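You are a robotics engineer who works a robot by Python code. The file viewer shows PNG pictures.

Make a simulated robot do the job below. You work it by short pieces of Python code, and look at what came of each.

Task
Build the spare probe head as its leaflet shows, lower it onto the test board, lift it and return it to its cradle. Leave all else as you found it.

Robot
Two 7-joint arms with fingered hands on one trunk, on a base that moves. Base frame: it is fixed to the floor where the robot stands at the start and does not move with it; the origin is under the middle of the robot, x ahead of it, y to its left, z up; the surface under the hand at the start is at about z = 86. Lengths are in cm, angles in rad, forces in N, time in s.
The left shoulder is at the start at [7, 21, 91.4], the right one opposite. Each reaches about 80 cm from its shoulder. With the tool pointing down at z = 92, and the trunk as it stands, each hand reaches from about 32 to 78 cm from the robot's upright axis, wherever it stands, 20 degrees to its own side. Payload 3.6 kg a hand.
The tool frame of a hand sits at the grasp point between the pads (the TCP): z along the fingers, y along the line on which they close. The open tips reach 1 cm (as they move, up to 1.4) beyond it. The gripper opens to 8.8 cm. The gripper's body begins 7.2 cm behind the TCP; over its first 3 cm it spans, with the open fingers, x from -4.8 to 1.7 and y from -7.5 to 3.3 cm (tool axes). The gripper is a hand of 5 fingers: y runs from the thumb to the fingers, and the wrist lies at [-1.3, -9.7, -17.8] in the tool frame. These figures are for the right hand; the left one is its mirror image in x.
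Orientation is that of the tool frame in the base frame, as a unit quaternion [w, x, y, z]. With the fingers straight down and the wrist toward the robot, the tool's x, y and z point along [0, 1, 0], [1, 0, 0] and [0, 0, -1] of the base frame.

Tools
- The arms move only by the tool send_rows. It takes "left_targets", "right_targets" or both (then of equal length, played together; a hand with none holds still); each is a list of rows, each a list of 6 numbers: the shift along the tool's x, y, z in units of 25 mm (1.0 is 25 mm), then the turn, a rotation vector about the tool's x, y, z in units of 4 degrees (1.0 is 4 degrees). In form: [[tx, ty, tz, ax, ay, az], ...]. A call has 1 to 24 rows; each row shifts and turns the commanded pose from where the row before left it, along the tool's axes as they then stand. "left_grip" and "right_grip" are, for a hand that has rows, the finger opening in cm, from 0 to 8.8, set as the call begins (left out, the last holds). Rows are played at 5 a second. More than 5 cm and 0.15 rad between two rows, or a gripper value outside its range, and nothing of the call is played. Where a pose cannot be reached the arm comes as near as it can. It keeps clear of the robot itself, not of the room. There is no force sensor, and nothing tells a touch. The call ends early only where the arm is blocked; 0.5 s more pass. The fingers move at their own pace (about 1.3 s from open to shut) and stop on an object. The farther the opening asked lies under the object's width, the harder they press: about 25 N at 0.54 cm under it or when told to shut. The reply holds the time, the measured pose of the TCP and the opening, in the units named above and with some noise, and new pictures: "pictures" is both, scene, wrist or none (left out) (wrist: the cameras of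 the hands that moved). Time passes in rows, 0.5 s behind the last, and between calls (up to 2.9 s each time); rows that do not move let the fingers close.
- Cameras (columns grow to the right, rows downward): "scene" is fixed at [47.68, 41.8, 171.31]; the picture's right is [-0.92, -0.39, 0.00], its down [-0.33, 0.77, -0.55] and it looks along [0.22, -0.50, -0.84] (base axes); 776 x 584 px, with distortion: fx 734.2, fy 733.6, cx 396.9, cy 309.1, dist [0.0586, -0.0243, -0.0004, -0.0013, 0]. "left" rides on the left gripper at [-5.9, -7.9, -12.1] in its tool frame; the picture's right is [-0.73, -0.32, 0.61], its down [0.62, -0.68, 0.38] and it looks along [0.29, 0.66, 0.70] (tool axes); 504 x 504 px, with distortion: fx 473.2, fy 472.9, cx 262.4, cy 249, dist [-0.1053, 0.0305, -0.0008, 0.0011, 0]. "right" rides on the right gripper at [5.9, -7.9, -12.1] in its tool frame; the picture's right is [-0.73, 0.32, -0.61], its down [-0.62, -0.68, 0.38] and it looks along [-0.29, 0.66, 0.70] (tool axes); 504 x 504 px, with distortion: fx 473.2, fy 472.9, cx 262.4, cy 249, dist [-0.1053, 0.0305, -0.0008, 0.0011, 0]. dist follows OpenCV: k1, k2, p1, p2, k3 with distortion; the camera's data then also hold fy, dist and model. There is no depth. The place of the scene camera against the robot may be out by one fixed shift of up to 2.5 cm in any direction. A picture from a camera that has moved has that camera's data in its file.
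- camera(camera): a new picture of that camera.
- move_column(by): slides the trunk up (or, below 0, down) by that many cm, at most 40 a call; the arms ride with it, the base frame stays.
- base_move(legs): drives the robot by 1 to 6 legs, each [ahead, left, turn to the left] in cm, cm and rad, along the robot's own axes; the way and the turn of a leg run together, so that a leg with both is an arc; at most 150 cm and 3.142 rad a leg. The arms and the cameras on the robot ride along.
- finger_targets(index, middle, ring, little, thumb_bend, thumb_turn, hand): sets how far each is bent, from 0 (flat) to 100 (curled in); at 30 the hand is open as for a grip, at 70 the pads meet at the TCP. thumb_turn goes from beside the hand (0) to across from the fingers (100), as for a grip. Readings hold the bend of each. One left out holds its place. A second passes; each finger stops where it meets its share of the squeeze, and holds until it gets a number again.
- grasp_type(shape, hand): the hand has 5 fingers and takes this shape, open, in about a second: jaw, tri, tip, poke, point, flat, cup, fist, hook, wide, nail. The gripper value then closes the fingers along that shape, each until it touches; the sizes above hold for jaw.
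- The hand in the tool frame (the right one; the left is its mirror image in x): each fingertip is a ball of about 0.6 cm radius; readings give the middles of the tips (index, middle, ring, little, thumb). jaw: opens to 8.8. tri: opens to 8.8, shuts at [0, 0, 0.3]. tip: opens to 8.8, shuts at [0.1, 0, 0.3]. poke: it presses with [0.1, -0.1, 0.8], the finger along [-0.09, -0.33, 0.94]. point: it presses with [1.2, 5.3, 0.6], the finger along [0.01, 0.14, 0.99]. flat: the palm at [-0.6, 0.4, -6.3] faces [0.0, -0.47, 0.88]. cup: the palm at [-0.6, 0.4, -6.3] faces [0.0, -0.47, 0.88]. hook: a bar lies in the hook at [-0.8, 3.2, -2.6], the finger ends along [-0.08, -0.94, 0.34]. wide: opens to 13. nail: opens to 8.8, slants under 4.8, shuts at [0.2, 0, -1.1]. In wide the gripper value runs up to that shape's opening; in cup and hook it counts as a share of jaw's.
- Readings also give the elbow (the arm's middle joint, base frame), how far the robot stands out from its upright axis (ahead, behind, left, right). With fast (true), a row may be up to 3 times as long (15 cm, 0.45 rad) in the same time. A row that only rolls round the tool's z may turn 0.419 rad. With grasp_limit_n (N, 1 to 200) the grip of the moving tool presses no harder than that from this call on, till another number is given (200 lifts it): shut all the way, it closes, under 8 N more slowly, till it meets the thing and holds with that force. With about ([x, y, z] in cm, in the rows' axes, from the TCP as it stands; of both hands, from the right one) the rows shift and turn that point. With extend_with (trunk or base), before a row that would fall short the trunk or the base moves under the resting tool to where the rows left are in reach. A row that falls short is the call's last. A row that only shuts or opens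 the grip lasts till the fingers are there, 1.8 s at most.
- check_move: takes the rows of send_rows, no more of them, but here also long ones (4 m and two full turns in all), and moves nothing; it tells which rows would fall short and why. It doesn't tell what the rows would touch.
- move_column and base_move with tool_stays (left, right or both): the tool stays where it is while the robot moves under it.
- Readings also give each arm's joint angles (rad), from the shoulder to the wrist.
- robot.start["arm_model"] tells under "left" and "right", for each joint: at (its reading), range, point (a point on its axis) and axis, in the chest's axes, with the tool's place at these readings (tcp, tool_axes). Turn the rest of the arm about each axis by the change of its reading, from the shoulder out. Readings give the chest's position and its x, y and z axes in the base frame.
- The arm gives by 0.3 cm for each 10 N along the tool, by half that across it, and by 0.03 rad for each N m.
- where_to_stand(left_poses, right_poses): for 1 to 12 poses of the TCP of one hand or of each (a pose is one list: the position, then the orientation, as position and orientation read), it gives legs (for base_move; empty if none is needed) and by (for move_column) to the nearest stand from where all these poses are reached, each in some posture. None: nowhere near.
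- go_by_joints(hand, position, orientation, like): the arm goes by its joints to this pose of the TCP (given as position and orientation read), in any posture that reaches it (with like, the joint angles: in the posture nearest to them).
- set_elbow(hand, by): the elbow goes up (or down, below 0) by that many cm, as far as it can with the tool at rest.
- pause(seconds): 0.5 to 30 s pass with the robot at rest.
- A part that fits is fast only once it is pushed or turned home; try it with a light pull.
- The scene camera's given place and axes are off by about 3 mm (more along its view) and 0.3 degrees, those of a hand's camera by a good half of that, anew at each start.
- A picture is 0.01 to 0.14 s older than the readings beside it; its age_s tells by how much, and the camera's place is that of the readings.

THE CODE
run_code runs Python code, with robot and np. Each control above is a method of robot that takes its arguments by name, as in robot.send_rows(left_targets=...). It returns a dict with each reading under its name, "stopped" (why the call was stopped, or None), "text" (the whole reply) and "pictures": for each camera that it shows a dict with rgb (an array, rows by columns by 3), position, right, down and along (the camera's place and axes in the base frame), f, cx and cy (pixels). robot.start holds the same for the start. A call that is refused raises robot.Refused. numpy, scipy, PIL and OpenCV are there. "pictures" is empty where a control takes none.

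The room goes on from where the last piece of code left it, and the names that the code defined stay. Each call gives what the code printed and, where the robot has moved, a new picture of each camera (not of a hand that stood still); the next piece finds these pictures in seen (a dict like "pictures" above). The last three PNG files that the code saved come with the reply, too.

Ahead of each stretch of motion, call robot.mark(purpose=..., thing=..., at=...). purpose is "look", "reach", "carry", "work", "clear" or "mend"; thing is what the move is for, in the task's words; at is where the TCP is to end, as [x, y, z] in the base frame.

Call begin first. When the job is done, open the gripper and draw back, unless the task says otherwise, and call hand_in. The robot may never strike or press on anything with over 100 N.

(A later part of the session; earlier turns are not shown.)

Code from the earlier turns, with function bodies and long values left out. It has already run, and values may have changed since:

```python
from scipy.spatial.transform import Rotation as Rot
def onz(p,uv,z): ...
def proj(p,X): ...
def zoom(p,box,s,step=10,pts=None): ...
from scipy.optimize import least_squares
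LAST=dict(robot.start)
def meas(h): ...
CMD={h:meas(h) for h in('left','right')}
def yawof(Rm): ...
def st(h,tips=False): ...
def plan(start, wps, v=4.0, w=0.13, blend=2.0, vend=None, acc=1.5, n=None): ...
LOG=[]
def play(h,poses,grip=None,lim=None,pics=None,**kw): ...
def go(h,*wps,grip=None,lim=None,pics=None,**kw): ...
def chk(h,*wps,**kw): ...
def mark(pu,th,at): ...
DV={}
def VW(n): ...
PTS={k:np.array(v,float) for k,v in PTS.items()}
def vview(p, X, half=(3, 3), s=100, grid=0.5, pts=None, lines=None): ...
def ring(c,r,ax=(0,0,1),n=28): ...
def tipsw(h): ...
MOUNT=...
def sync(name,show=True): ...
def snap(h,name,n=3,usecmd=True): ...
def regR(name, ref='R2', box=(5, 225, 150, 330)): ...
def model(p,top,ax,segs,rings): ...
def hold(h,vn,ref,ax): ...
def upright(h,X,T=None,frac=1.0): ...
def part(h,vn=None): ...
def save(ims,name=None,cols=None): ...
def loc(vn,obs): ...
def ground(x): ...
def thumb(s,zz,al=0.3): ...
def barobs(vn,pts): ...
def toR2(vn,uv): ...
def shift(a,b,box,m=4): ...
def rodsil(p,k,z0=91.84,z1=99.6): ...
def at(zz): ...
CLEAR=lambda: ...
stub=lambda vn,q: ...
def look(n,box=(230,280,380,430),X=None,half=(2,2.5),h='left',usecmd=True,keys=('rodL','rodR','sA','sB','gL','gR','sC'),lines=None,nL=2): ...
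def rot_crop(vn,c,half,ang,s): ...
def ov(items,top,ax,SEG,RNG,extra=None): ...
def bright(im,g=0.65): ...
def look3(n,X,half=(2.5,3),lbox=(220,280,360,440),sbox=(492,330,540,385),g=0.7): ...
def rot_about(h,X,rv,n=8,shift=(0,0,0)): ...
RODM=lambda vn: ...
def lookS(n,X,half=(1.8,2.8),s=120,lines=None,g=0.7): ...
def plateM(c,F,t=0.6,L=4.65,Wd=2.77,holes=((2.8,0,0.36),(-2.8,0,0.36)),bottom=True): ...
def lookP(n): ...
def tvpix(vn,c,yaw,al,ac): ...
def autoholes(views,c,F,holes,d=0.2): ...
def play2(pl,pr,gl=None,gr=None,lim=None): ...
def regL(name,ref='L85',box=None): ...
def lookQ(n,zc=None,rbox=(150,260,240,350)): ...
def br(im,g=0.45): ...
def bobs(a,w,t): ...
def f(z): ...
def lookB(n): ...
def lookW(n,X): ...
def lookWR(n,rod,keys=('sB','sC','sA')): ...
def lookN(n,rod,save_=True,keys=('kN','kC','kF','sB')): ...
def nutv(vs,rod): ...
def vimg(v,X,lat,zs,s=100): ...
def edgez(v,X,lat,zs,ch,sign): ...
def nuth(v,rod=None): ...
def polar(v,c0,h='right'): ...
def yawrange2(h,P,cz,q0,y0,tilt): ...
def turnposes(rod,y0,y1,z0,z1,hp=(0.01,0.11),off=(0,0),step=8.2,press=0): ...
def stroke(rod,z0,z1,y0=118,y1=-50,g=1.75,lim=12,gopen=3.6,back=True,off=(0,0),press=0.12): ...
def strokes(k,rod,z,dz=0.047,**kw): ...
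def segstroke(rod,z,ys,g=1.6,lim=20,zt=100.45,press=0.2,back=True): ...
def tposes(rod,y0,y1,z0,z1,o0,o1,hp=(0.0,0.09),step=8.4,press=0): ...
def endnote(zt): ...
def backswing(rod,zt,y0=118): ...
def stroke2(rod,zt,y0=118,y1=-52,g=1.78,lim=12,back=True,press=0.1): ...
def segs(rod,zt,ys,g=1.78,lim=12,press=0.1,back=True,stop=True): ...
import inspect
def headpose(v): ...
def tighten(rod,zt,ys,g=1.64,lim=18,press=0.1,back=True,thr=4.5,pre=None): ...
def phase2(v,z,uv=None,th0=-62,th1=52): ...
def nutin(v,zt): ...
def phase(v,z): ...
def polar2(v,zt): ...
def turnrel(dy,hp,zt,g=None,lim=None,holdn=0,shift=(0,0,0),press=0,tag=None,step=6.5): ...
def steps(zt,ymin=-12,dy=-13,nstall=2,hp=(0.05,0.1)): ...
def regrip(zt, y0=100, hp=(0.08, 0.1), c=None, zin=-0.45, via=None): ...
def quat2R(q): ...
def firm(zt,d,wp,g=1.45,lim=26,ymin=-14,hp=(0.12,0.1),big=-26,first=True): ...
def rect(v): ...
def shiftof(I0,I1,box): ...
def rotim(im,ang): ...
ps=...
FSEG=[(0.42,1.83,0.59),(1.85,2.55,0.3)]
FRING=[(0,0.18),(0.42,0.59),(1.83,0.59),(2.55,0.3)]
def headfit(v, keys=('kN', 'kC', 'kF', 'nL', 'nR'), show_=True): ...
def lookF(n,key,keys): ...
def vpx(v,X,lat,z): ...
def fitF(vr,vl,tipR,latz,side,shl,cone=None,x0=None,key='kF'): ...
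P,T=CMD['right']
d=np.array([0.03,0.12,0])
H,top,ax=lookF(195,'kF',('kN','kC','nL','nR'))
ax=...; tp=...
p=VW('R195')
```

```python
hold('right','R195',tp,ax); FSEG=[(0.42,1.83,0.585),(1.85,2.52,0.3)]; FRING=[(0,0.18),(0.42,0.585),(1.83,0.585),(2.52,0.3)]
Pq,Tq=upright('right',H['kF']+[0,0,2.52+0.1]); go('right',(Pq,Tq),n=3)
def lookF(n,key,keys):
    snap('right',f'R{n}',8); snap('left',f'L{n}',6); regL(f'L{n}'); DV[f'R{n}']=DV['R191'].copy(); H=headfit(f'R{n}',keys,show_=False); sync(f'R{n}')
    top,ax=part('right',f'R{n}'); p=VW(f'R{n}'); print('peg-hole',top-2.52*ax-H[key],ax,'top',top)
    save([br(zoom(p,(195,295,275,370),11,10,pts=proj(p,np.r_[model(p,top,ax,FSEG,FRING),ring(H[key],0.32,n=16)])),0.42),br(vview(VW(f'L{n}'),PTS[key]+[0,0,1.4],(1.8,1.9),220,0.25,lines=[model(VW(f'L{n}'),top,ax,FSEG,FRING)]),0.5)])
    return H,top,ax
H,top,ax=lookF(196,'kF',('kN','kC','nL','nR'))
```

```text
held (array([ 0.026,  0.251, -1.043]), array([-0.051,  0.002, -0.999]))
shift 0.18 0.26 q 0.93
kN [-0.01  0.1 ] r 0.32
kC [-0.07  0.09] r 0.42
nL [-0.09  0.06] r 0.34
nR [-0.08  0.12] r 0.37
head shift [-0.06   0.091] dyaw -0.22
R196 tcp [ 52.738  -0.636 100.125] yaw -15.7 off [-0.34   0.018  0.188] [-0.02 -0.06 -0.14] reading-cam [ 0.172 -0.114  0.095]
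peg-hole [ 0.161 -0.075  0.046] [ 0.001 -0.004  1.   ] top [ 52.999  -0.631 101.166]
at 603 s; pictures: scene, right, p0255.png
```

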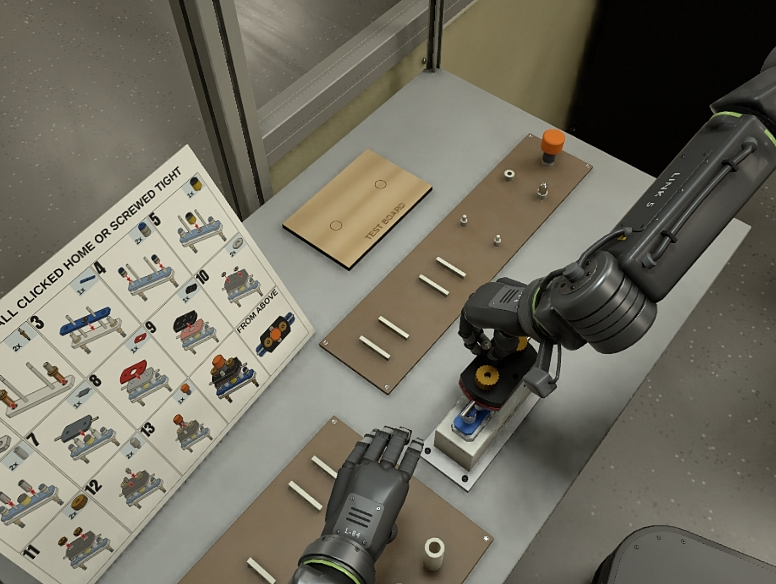

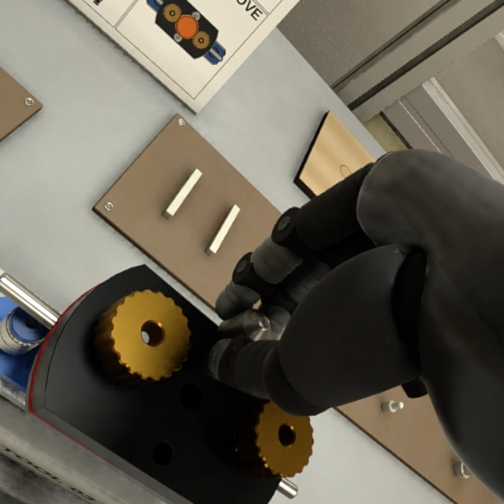

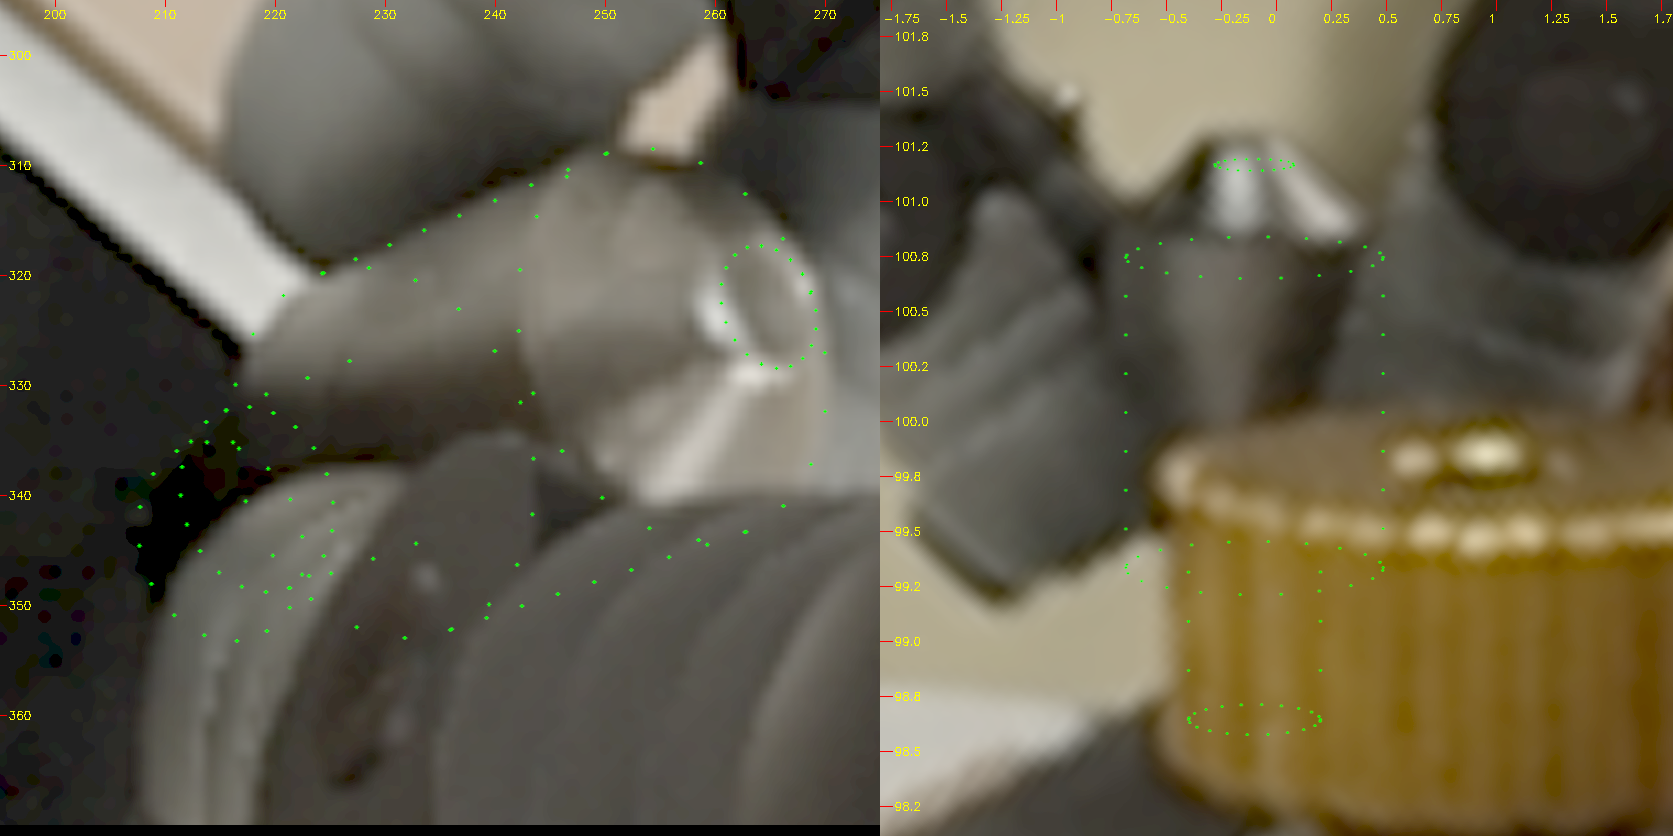

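```python
def sidechk(vl,H):
    q=VW(vl); ims=[]
    for k,r,half in (('nL',1.22,(1.6,1.0)),('kN',0.32,(0.8,0.5)),('nR',1.22,(1.6,1.0))):
        ims.append(br(vview(q,H[k],half,200,0.25,lines=[ring(H[k],r,n=32),ring(H[k],0.35,n=12)]),0.5))
    save(ims)
sidechk('L196',H)
print({k:v.round(2) for k,v in H.items()})
```

```text
{'kN': array([48.85,  0.58, 98.6 ]), 'kC': array([50.84,  0.01, 98.6 ]), 'kF': array([52.84, -0.55, 98.6 ]), 'nL': array([ 51.6 ,   2.71, 100.44]), 'nR': array([ 50.09,  -2.68, 100.42])}
at 603 s; pictures: p0256.png
```

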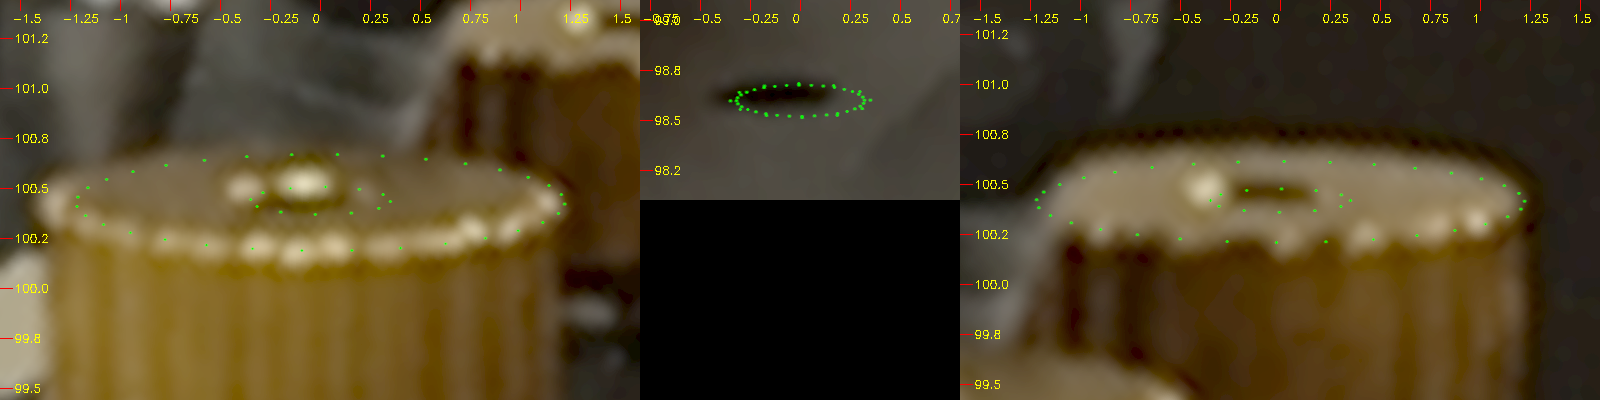

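```python
P,T=CMD['right']; d=np.array([-0.125,0.015,0])
play('right',[(P+d,T),(P+d+[0,0,-0.05],T),(P+d+[0,0,-0.15],T),(P+d+[0,0,-0.27],T)])
H,top,ax=lookF(197,'kF',('kN','kC','nL','nR')); st('right',True)
```

```text
shift 0.05 0.16 q 0.93
kN [0.06 0.13] r 0.32
kC [0.02 0.11] r 0.42
nL [0.01 0.08] r 0.33
nR [-0.02  0.18] r 0.32
head shift [0.016 0.12 ] dyaw -0.51
R197 tcp [52.579 -0.555 99.926] yaw -15.7 off [-0.375  0.084  0.258] [-0.05 -0.09 -0.12] reading-cam [ 0.051 -0.105  0.144]
peg-hole [-0.071 -0.014 -0.153] [ 0.    -0.003  1.   ] top [ 52.839  -0.549 100.967]
right t 604.1 p [ 52.63  -0.66 100.07] yaw -15.5 err [-0.323 -0.021  0.403] rot [-0.08 -0.05  0.02] w 0.47 q [2.302, 0.173, -2.096, 1.716, 1.597, -1.255, 1.703] cz 107.4
  tips [[0.72, 0.77, 0.33], [-0.81, 0.72, 0.28], [-2.09, -0.33, -5.49], [-3.12, -0.52, -5.95], [0.01, -0.87, 0.17]] bend [68.0, 69.0, 100.0, 100.0, 68.0, 100.0]
at 604 s; pictures: scene, p0257.png
```

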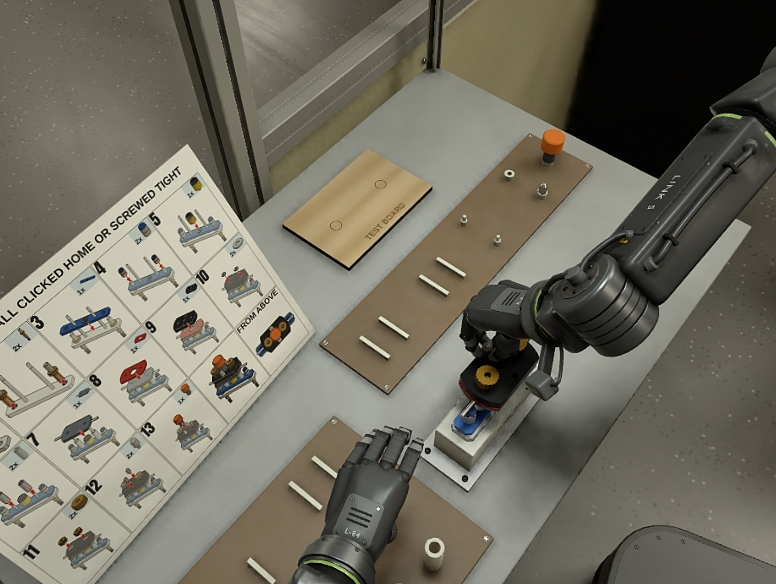

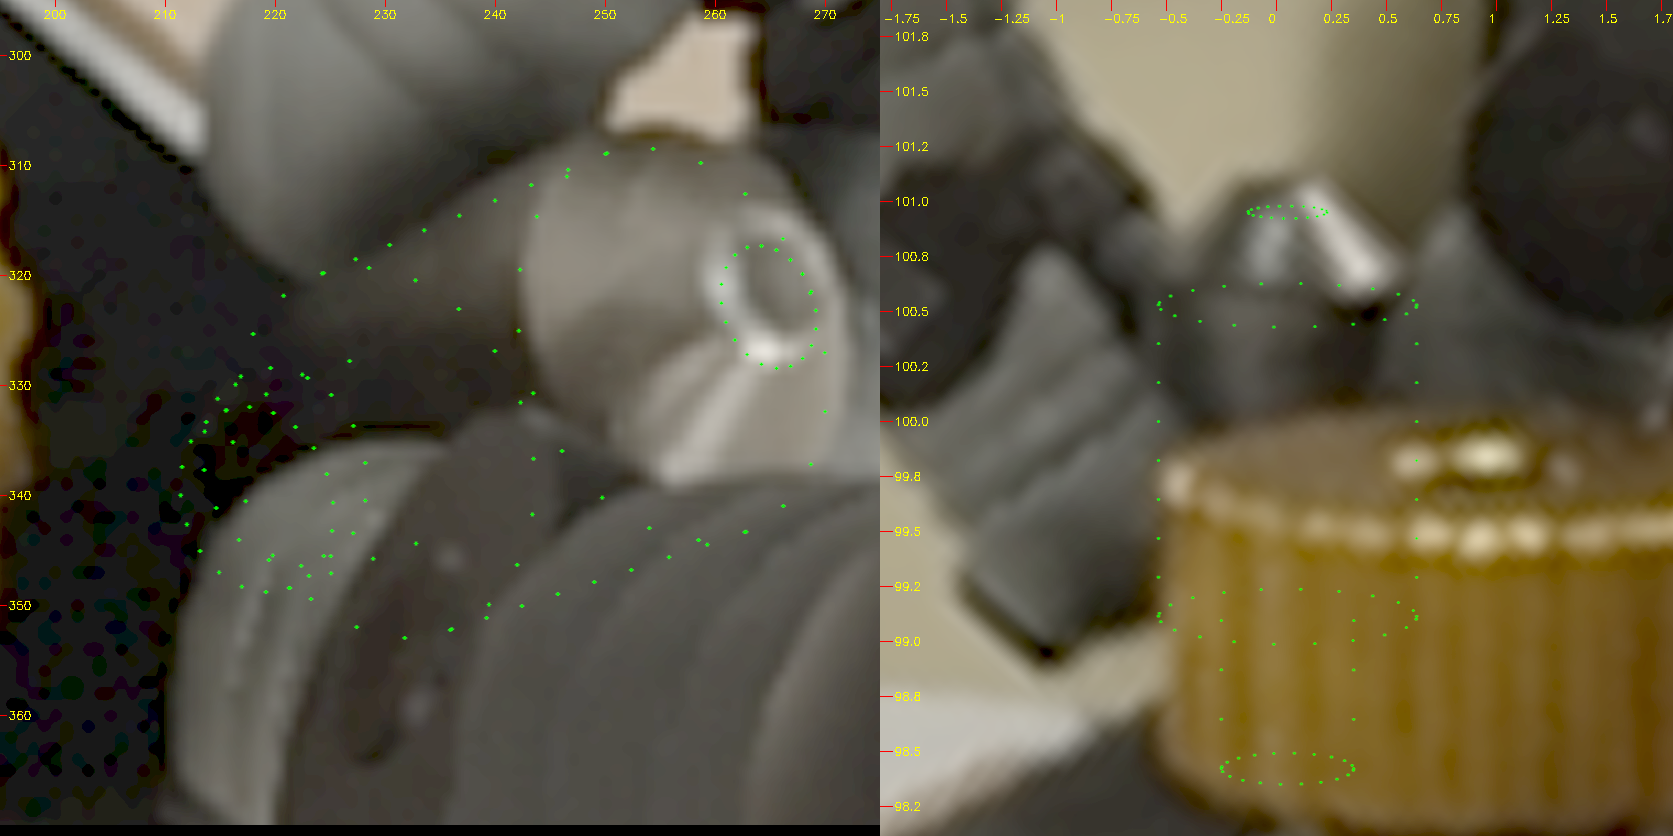

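```python
Pl,Tl=CMD['left']; Rz=Rot.from_euler('z',-15,degrees=True).as_matrix(); c=np.r_[PTS['kF'][:2],0]
Pn=c+Rz@(Pl-c); Tn=Rz@Tl; cam=Pn+Tn@MOUNT['left'][0]; u=np.r_[(cam-c)[:2],0]; u/=np.linalg.norm(u); Pn=Pn-5*u+[0,0,-1.0]
print(Pn,Pn+Tn@MOUNT['left'][0],yawof(Tn))
tips=Pn+np.array(LAST['left_fingertips'])@Tn.T; print(tips)
ps=plan(CMD['left'],[(Pn,Tn)],v=2.5,acc=0.8); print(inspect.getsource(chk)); chk('left',ps)
```

```text
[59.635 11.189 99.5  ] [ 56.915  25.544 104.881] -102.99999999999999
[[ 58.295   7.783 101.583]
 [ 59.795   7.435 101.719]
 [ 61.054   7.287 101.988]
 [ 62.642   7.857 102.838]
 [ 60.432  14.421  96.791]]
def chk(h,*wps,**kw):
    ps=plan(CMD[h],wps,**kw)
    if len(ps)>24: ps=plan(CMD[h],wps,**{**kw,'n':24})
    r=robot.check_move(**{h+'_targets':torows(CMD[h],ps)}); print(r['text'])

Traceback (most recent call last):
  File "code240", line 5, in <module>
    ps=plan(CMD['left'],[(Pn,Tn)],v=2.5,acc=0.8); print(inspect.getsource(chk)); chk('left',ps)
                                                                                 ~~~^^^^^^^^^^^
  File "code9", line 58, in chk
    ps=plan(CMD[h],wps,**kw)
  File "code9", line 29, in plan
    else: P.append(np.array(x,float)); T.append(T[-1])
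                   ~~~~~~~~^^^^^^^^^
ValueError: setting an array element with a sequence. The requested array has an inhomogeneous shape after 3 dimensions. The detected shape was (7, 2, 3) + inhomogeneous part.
at 604 s; pictures: none, as the robot has not moved
```

```python
mark('look','far steel fitting',Pn)
go('left',(Pn,Tn),v=2.5,acc=0.8)
snap('left','L198',10); snap('right','R198',6); st('left')
save([br(vview(VW('L198'),PTS['kF']+[0,0,1.0],(2.2,2.0),220,0.25),0.4)])
```

```text
left t 605.7 p [ 58.2   13.02 100.14] yaw -98.2 err [-1.435  1.831  0.64 ] rot [-0.24 -0.02  4.84] w 7.38 q [1.639, 0.651, -1.632, 0.979, 2.88, -1.396, -1.506] cz 107.08
at 606 s; pictures: scene, left, p0258.png
```

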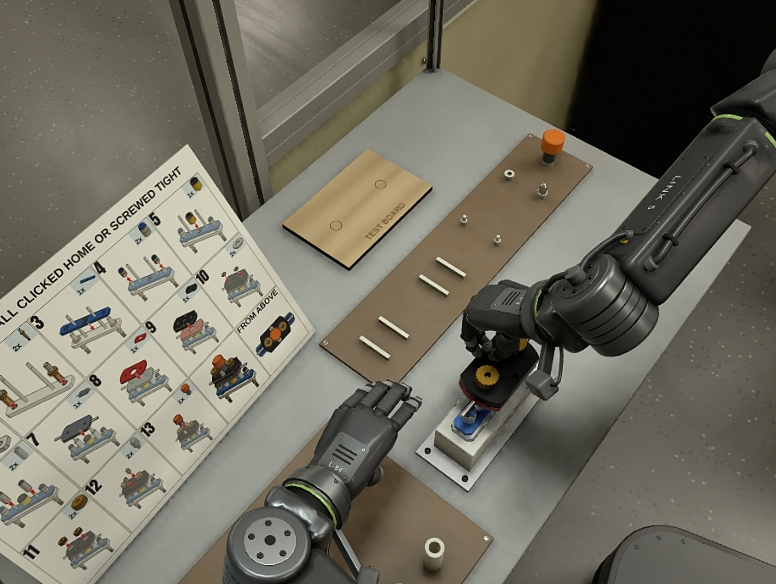

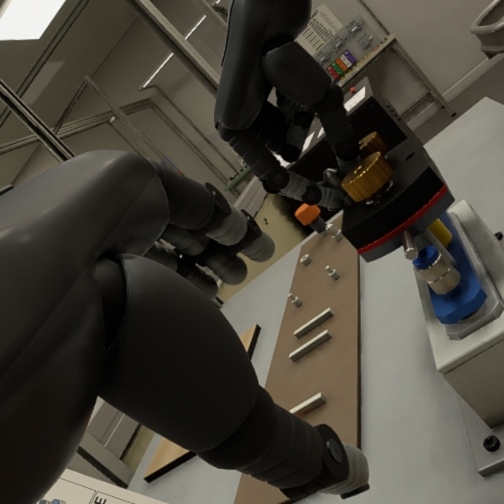

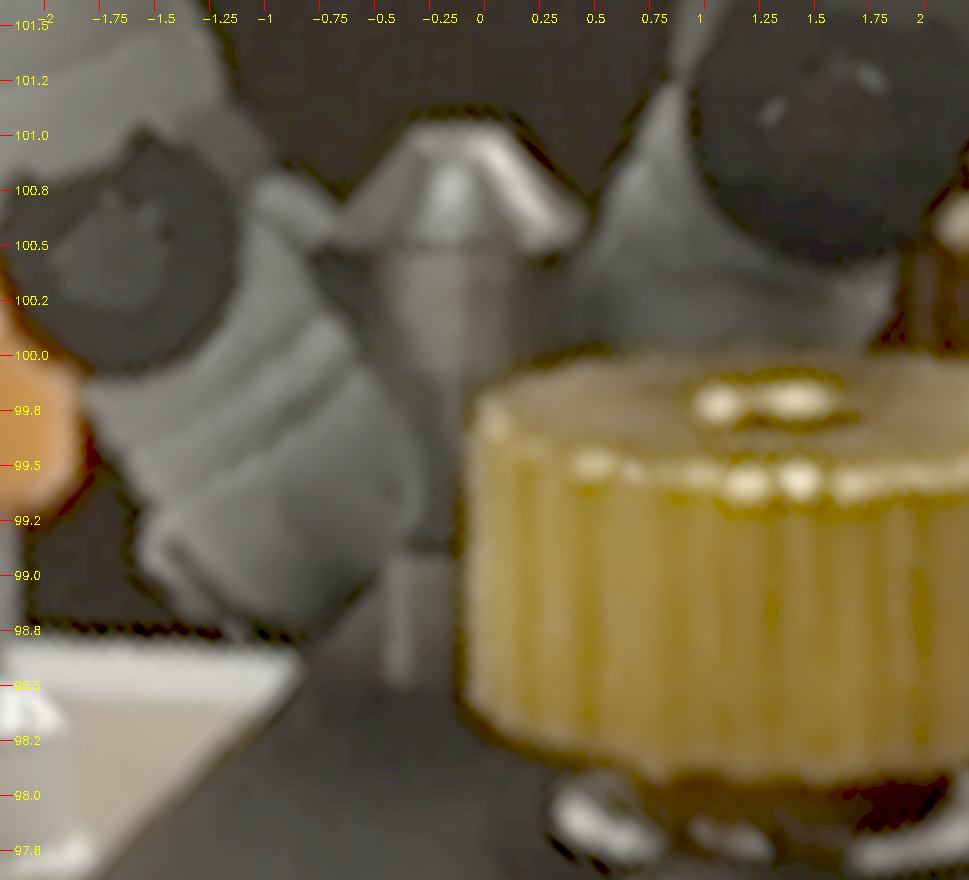

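```python
print([l for l in LAST['text'].split('\n') if not l.startswith(('left_','right_'))]); print([l for l in LOG[-1][2]['text'].split('\n') if not l.startswith(('left_','right_'))])
CMD['left']=meas('left')
snap('left','L199',16,usecmd=False); q=VW('L199'); print(q['position'])
Hh={k:v+[0.06,-0.03,0.02] for k,v in H.items()}
sidechk('L199',Hh)
save([br(vview(q,Hh['kF']+[0,0,0.4],(1.1,0.9),420,0.25,lines=[ring(Hh['kF'],0.32,n=24)]),0.35),br(vview(q,Hh['kF']+[0,0,0.4],(1.1,0.9),420,0.25),0.6)*2])
```

```text
['time: 605.7', 'left hand out of reach, approached as far as the arm can: row 5 (row 5: joint 5, 6 at its end (1 is at the shoulder); short by 1.1 cm and 0.052 rad)', "left joints allow a turn about the tool's z of: [0.0, -3.142]", 'trunk travel left (down, up): [-61.0, 33.0]', 'robot x, y, heading: [0.05, 0.3, -0.001]', 'stands out: [66.4, 26.7, 43.6, 30.1]', 'chest position: [0.41, 0.02, 107.08]', 'chest axes: [[1.0, 0.0, -0.0035], [0.0, 1.0, -0.0008], [0.0035, 0.0008, 1.0]]']
['time: 605.7', 'left hand out of reach, approached as far as the arm can: row 5 (row 5: joint 5, 6 at its end (1 is at the shoulder); short by 1.1 cm and 0.052 rad)', "left joints allow a turn about the tool's z of: [0.0, -3.142]", 'trunk travel left (down, up): [-61.0, 33.0]', 'robot x, y, heading: [0.05, 0.3, -0.001]', 'stands out: [66.4, 26.7, 43.6, 30.1]', 'chest position: [0.41, 0.02, 107.08]', 'chest axes: [[1.0, 0.0, -0.0035], [0.0, 1.0, -0.0008], [0.0035, 0.0008, 1.0]]']
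[ 54.513  27.074 105.492]
at 606 s; pictures: p0259.png, p0260.png
```

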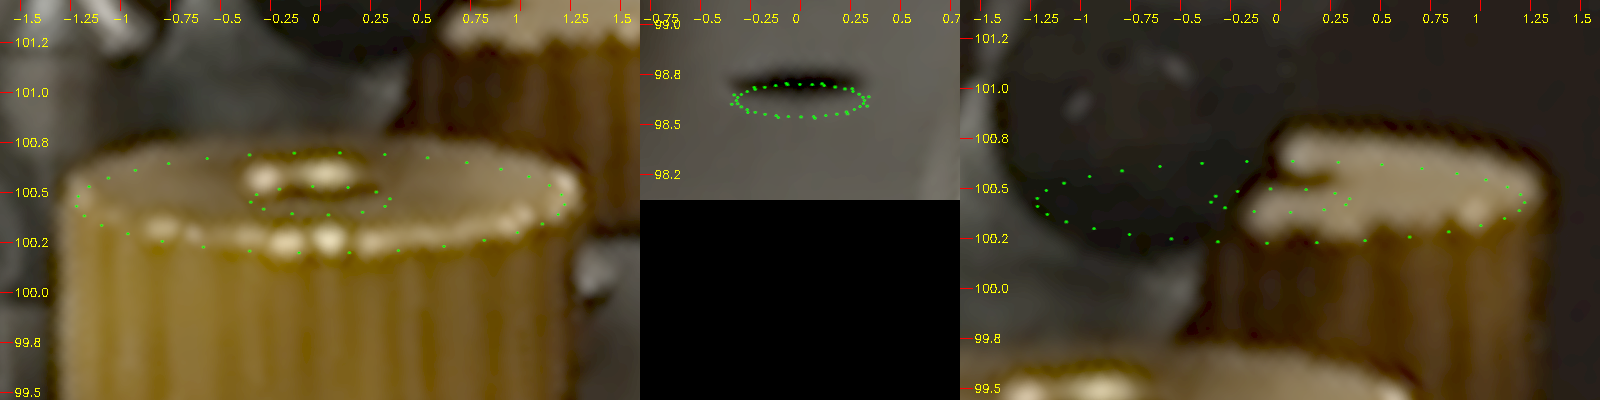

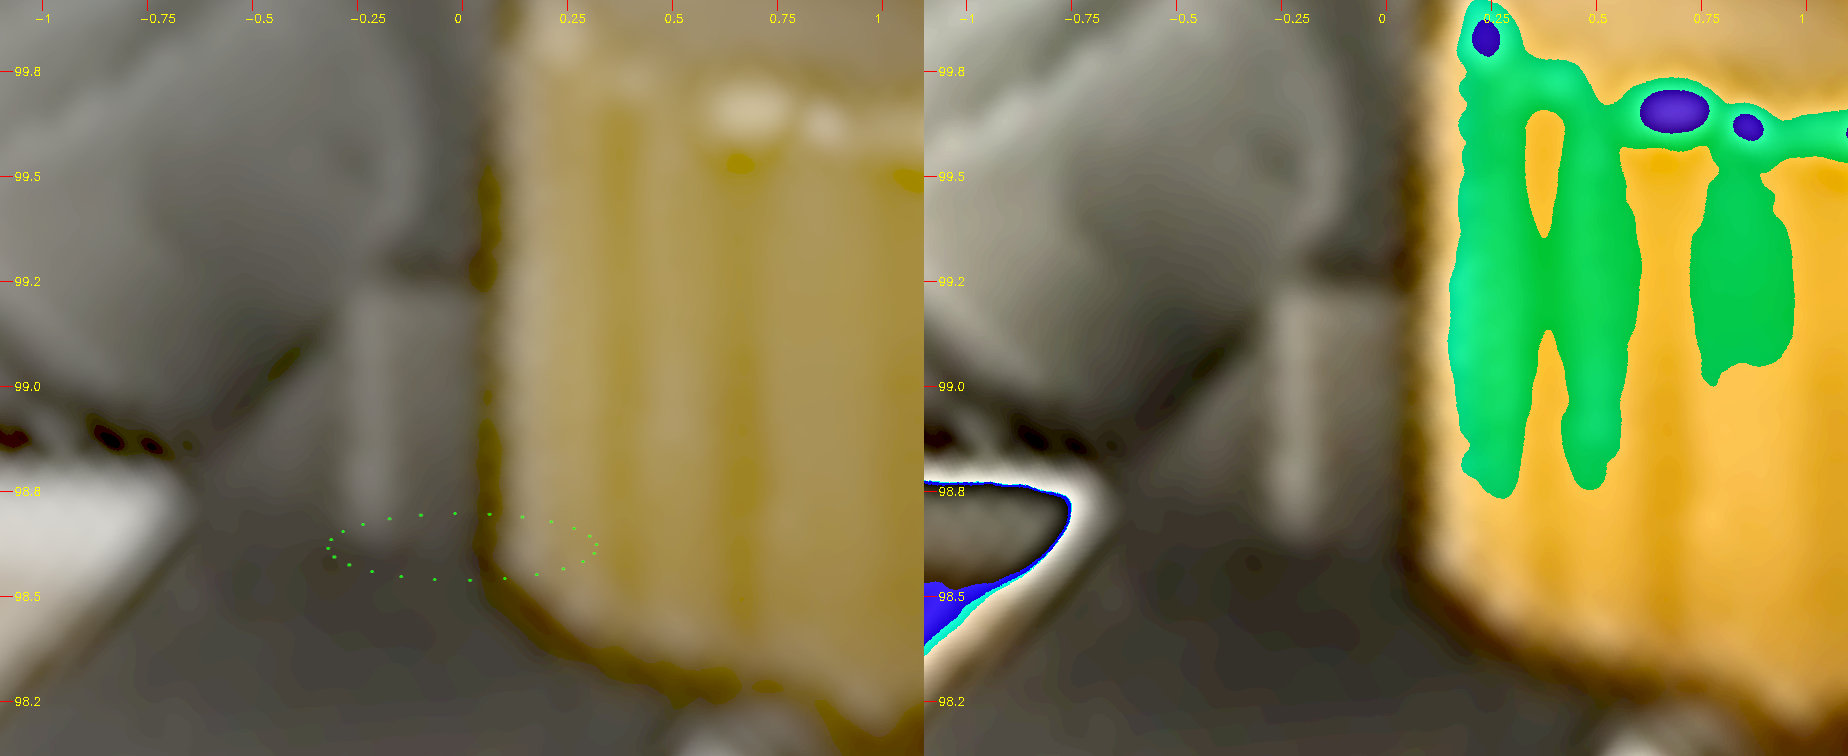

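```python
snap('right','R199',14); DV['R199']=DV['R191'].copy(); H=headfit('R199',('kN','kC','nL','nR'))
p=VW('R199')
save([br(zoom(p,(200,295,280,350),14,10),0.4)])
save([br(vview(q,Hh['kF']+[0,0,1.4],(1.3,1.6),260,0.25),0.5)])
```

```text
kN [0.06 0.13] r 0.33
kC [0.01 0.11] r 0.42
nL [-0.    0.08] r 0.34
nR [-0.01  0.18] r 0.33
head shift [0.014 0.119] dyaw -0.43
at 606 s; pictures: p0261.png, p0262.png, p0263.png
```

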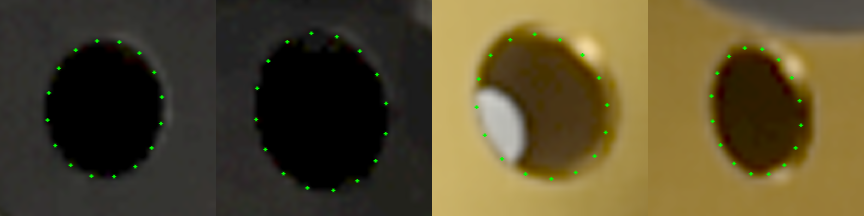

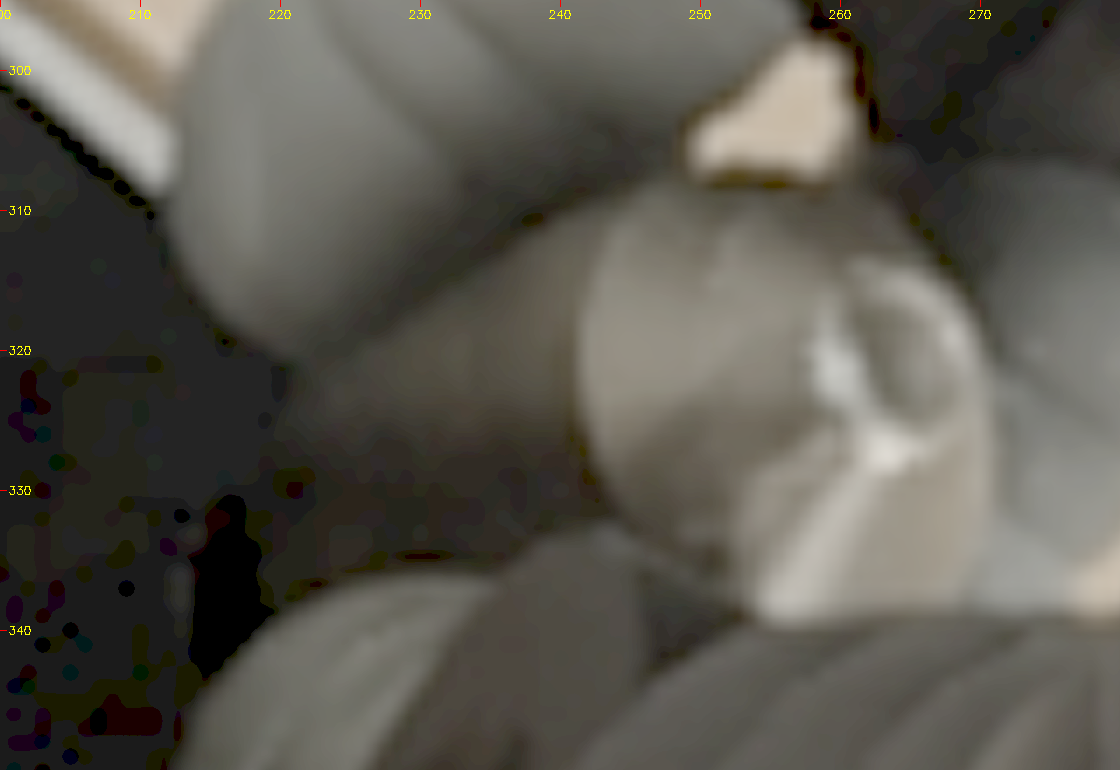

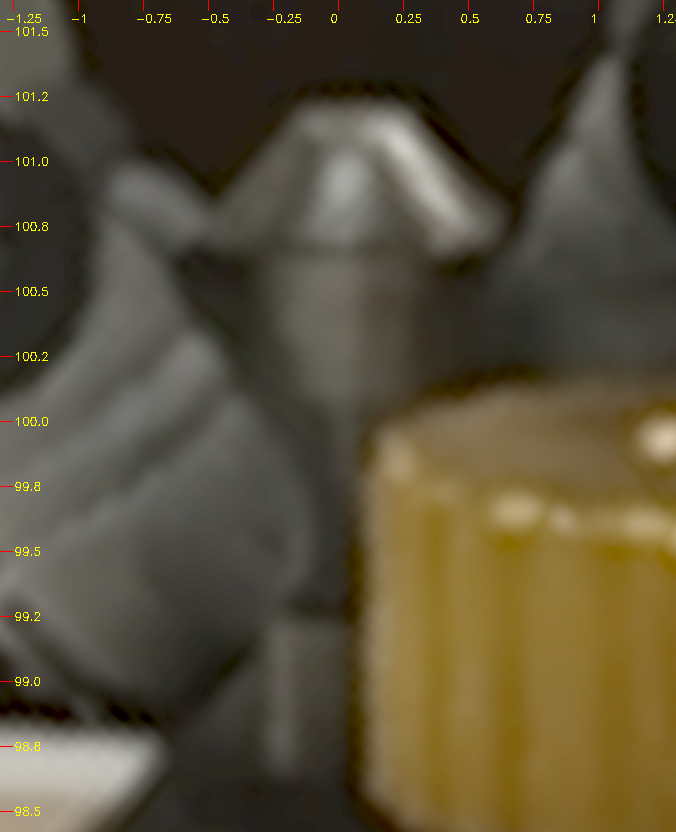

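```python
def fitF2(vr,H,key,tipR,side,shl,cone,ztop,vl=None,lat=None,latpeg=None,dzc=True):
    p=VW(vr); hole=H[key]
    def dist(Q,uv): return np.min(np.linalg.norm(proj(p,Q)-uv,axis=1))
    d=hole-VW(vl)['position']; d[2]=0; d/=np.linalg.norm(d); el=np.array([d[1],-d[0],0])
    def f(x):
        a=np.r_[x[3:],1]; a/=np.linalg.norm(a); t=x[:3]; r=list((proj(p,t)-tipR)*0.7)+[(t[2]-ztop)/0.03]
        if lat is not None: r+=[((t-hole)@el-lat)/0.04]
        if latpeg is not None: r+=[((t-2.3*a-hole)@el-latpeg)/0.04]
        ts=np.linspace(0.3,2.0,300); c=t-ts[:,None]*a; e=np.cross(a,c-p['position']); e/=np.linalg.norm(e,axis=1)[:,None]; S=np.r_[c+0.575*e,c-0.575*e]
        r+=[dist(S,np.array(u)) for u in side]; Rg=ring(t-1.83*a,0.575,a,n=600); r+=[dist(Rg,np.array(u)) for u in shl]
        Rg=ring(t-0.42*a,0.575,a,n=600); r+=[dist(Rg,np.array(u)) for u in cone]
        return np.array(r)
    s=least_squares(f,np.r_[onz(p,tipR,ztop),0,0],x_scale=0.1); a=np.r_[s.x[3:],1]; a/=np.linalg.norm(a); t=s.x[:3]
    print('res',s.fun.round(1),'\ntop-hole',(t-hole).round(3),'ax',a.round(3),'peg end - hole',(t-2.5*a-hole).round(3)); return t,a
for kw in (dict(lat=0.04,latpeg=0.01),dict()):
    tp,ax=fitF2('R199',H,'kF',(264.7,321.3),[(229,317),(238,311.5)],[(218.6,334),(220,324)],[(241.5,321),(243,329.5),(254,308),(271,328),(264,310.5)],101.09,'L199',**kw)
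save([br(zoom(p,(200,295,280,360),14,10,pts=proj(p,np.r_[model(p,tp,ax,FSEG,FRING),ring(H['kF'],0.32,n=16)])),0.4)])
```

```text
res [-0.2 -0.4 -0.2  0.7 -0.3  0.   1.2  0.4  0.1  0.1  0.3  1.4  0.   0.4] 
top-hole [-0.064  0.081  2.484] ax [-0.027  0.063  0.998] peg end - hole [ 0.005 -0.077 -0.01 ]
res [-0.2  0.2 -0.   0.5  1.1  0.1  0.1  0.1  0.1  1.2  0.2  0.3] 
top-hole [-0.093  0.082  2.489] ax [-0.06   0.066  0.996] peg end - hole [ 0.057 -0.082 -0.001]
at 606 s; pictures: p0264.png
```

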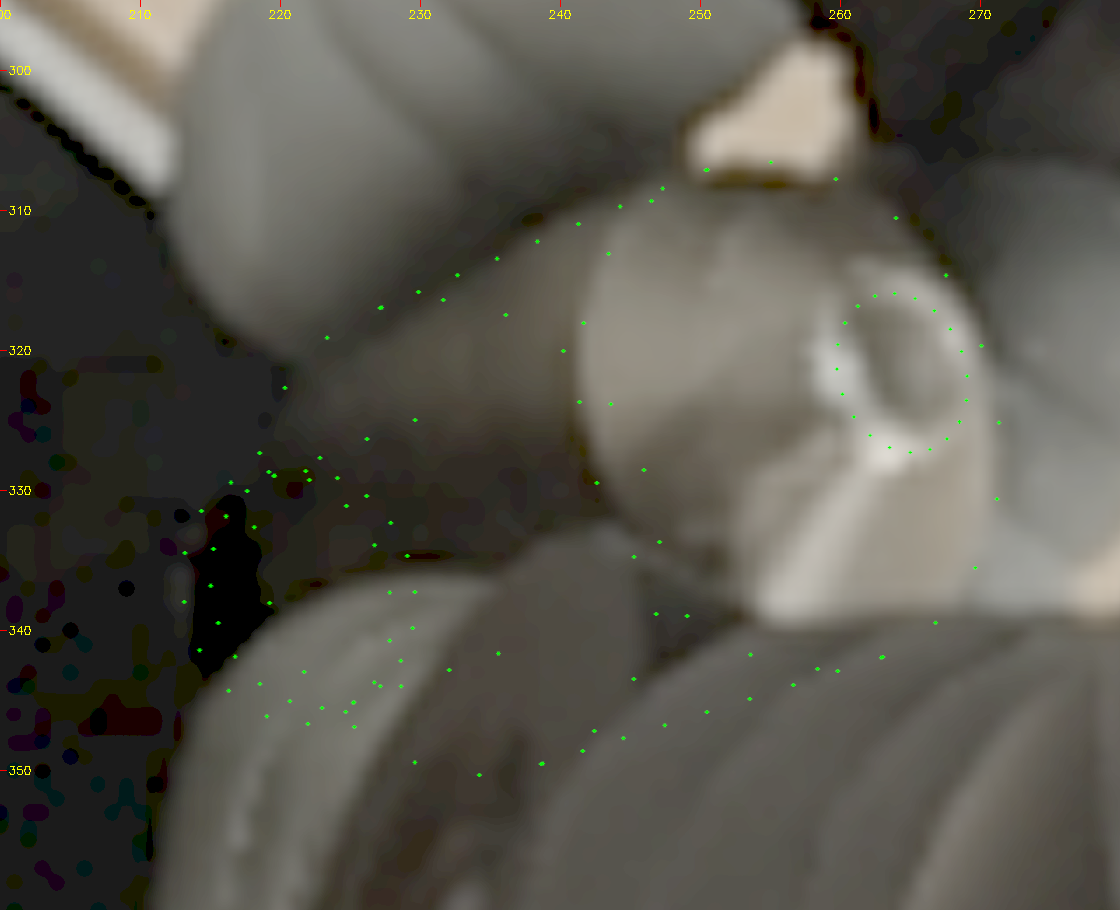

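```python
hold('right','R199',tp,ax)
mark('carry','far steel fitting',[52.8,-0.6,99.7])
P,T=CMD['right']
seq=[(0,0.07,0.04),(0.02,0.14,0.04),(0.02,0.2,0.02),(-0.01,0.2,-0.04),(0,0.14,-0.1),(0.01,0.09,-0.16),(0.01,0.08,-0.22)]
play('right',[(P+np.array(s),T) for s in seq])
def lookG(n,key,keys,ref='L199'):
    snap('right',f'R{n}',10); snap('left',f'L{n}',8,usecmd=False); regR(f'L{n}',ref=ref,box=LB2); DV[f'R{n}']=DV['R191'].copy(); H=headfit(f'R{n}',keys,show_=False); sync(f'R{n}')
    top,ax=part('right',f'R{n}'); p=VW(f'R{n}'); print('peg-hole',top-2.5*ax-H[key],ax,'top',top)
    save([br(zoom(p,(195,295,280,370),11,10,pts=proj(p,np.r_[model(p,top,ax,FSEG,FRING),ring(H[key],0.32,n=16)])),0.42),br(vview(VW(f'L{n}'),Hh[key]+[0,0,1.3],(1.8,1.9),220,0.25),0.45)])
    return H,top,ax
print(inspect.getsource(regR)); LB2=(425,300,500,400)
H,top,ax=lookG(200,'kF',('kN','kC','nL','nR')); st('right',True)
```

```text
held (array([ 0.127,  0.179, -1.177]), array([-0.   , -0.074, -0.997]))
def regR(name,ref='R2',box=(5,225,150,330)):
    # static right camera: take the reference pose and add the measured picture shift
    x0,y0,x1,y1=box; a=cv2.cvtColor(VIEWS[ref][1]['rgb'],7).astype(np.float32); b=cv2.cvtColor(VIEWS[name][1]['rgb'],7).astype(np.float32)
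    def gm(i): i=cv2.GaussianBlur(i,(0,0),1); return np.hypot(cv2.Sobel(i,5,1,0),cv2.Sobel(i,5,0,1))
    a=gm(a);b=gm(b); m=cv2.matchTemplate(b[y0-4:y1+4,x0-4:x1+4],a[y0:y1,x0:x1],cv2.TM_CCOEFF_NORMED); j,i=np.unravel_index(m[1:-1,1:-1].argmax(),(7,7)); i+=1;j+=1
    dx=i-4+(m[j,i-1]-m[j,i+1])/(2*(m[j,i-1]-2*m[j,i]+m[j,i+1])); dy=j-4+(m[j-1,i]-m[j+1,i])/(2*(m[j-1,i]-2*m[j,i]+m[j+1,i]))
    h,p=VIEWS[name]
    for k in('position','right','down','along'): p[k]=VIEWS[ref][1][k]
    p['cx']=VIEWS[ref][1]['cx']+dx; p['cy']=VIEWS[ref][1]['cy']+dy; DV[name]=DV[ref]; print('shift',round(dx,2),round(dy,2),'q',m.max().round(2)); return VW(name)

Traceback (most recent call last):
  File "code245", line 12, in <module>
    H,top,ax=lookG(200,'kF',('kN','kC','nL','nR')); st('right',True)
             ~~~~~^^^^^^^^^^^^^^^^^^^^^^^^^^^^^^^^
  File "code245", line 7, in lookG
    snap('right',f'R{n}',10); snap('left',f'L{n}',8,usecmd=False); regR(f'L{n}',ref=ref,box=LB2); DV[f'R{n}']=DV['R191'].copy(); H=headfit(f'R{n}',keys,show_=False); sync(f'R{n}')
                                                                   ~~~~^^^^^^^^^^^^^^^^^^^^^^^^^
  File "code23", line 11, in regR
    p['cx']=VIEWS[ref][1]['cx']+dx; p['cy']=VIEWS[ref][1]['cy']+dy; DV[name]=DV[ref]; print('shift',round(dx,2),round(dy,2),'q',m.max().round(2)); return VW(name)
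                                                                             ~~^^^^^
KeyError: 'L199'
at 608 s; pictures: scene
```

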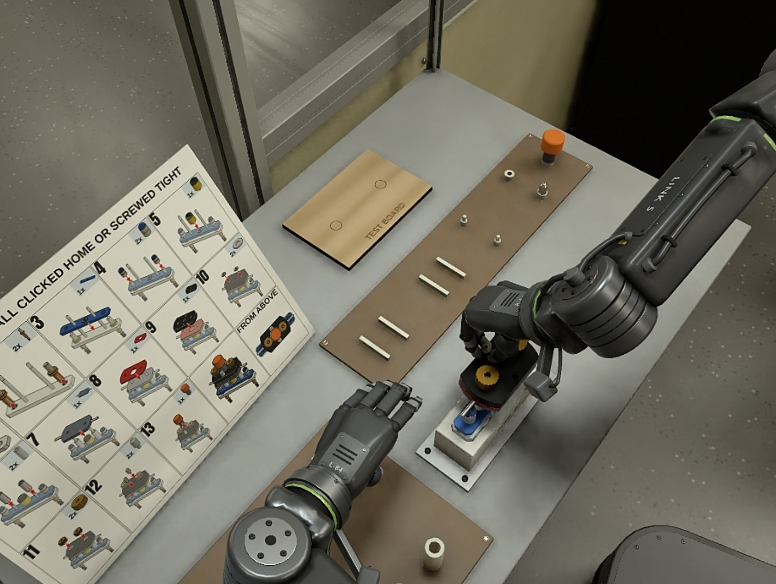

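```python
DV['L199']=np.array([0,0,-0.08,0,0,0.]); print(VW('L199')['position'])
H,top,ax=lookG(200,'kF',('kN','kC','nL','nR')); st('right',True)
```

```text
[ 54.513  27.074 105.412]
shift -0.81 -0.0 q 0.99
kN [-0.02  0.11] r 0.32
kC [-0.08  0.1 ] r 0.41
nL [-0.1   0.07] r 0.33
nR [-0.1   0.19] r 0.32
head shift [-0.075  0.113] dyaw -0.38
R200 tcp [52.597 -0.524 99.749] yaw -15.7 off [-0.366  0.035  0.301] [-0.03 -0.11 -0.14] reading-cam [ 0.163 -0.166  0.071]
peg-hole [ 0.148 -0.031 -0.171] [-0.06   0.066  0.996] top [ 52.817  -0.396 100.919]
right t 607.7 p [52.76 -0.69 99.82] yaw -15.5 err [-0.203 -0.131  0.373] rot [-0.01 -0.14  0.02] w 0.38 q [2.304, 0.169, -2.094, 1.707, 1.602, -1.257, 1.696] cz 107.09
  tips [[0.76, 0.86, 0.34], [-0.68, 0.67, 0.34], [-2.09, -0.33, -5.49], [-3.12, -0.52, -5.95], [0.01, -0.87, 0.17]] bend [68.0, 70.0, 100.0, 100.0, 68.0, 100.0]
at 608 s; pictures: p0265.png
```

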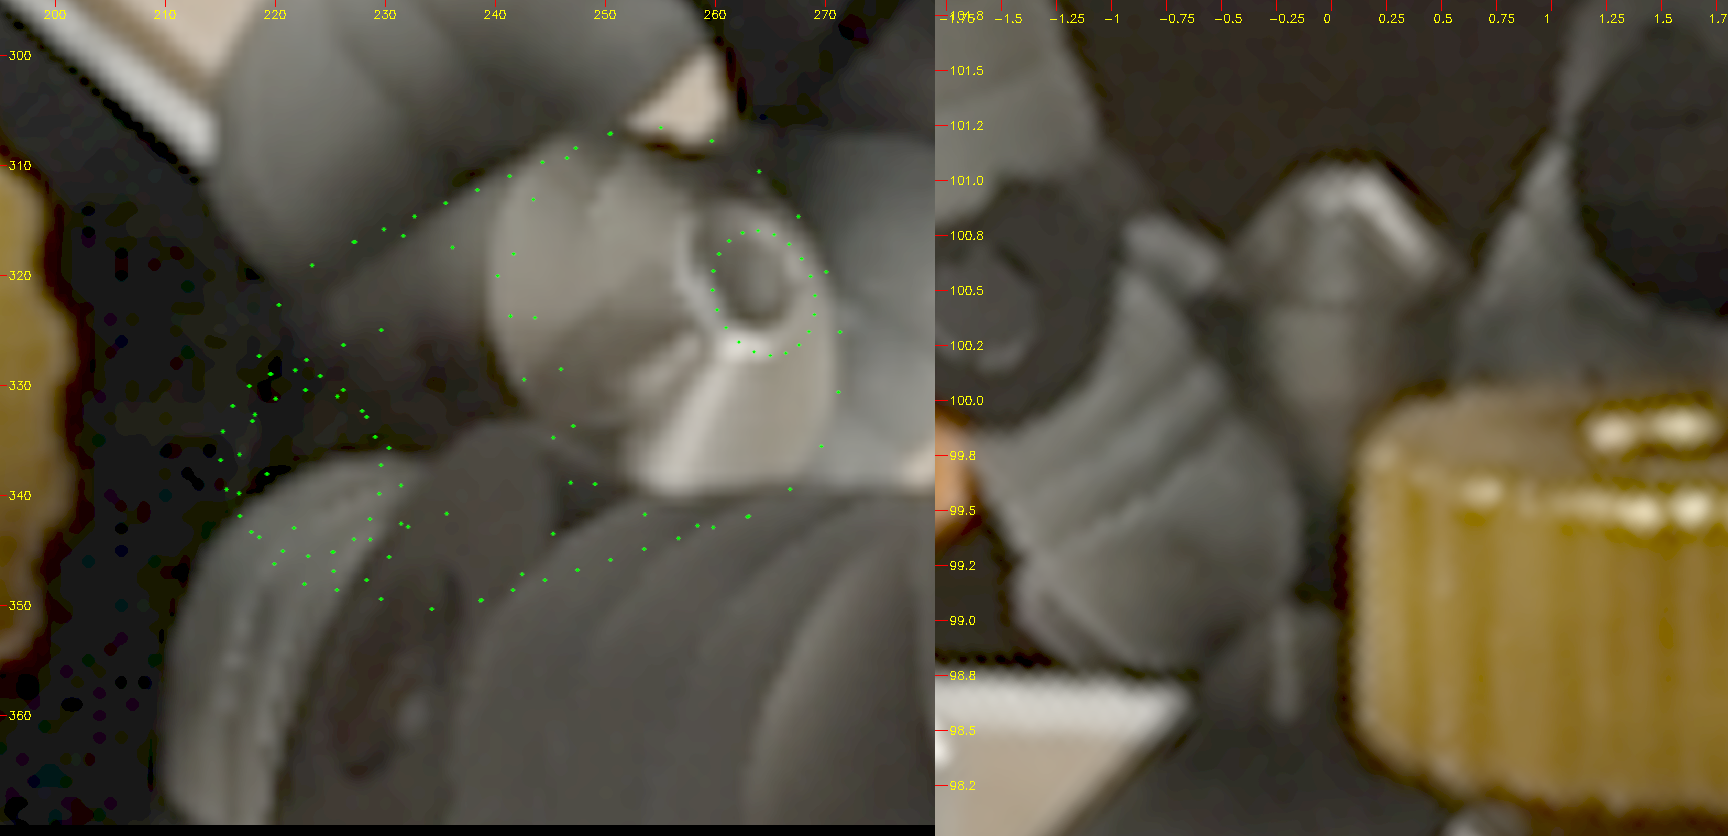

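```python
p=VW('R200')
tp,ax=fitF2('R200',H,'kF',(263,319.7),[(231,317.5),(237,313)],[(222.5,325)],[(239.3,321),(242,330),(247,307),(271,328)],101.01,'L200',lat=0.05,latpeg=0.02)
save([br(zoom(p,(200,295,280,360),12,10,pts=proj(p,np.r_[model(p,tp,ax,FSEG,FRING),ring(H['kF'],0.32,n=16)])),0.4),br(zoom(p,(200,295,280,360),12,10),0.33)])
print(tipsw('right'))
```

```text
res [-0.5 -0.3  0.3 -0.4 -0.2  0.3  0.6  0.5  0.1  0.2  0.2  0.1] 
top-hole [-0.017  0.301  2.418] ax [-0.     0.163  0.987] peg end - hole [-0.016 -0.107 -0.048]
[[ 53.788  -0.204  99.447]
 [ 53.22   -1.539  99.514]
 [ 51.941  -2.363 105.401]
 [ 51.487  -3.282 105.908]
 [ 51.923  -0.455  99.648]]
at 608 s; pictures: p0266.png
```

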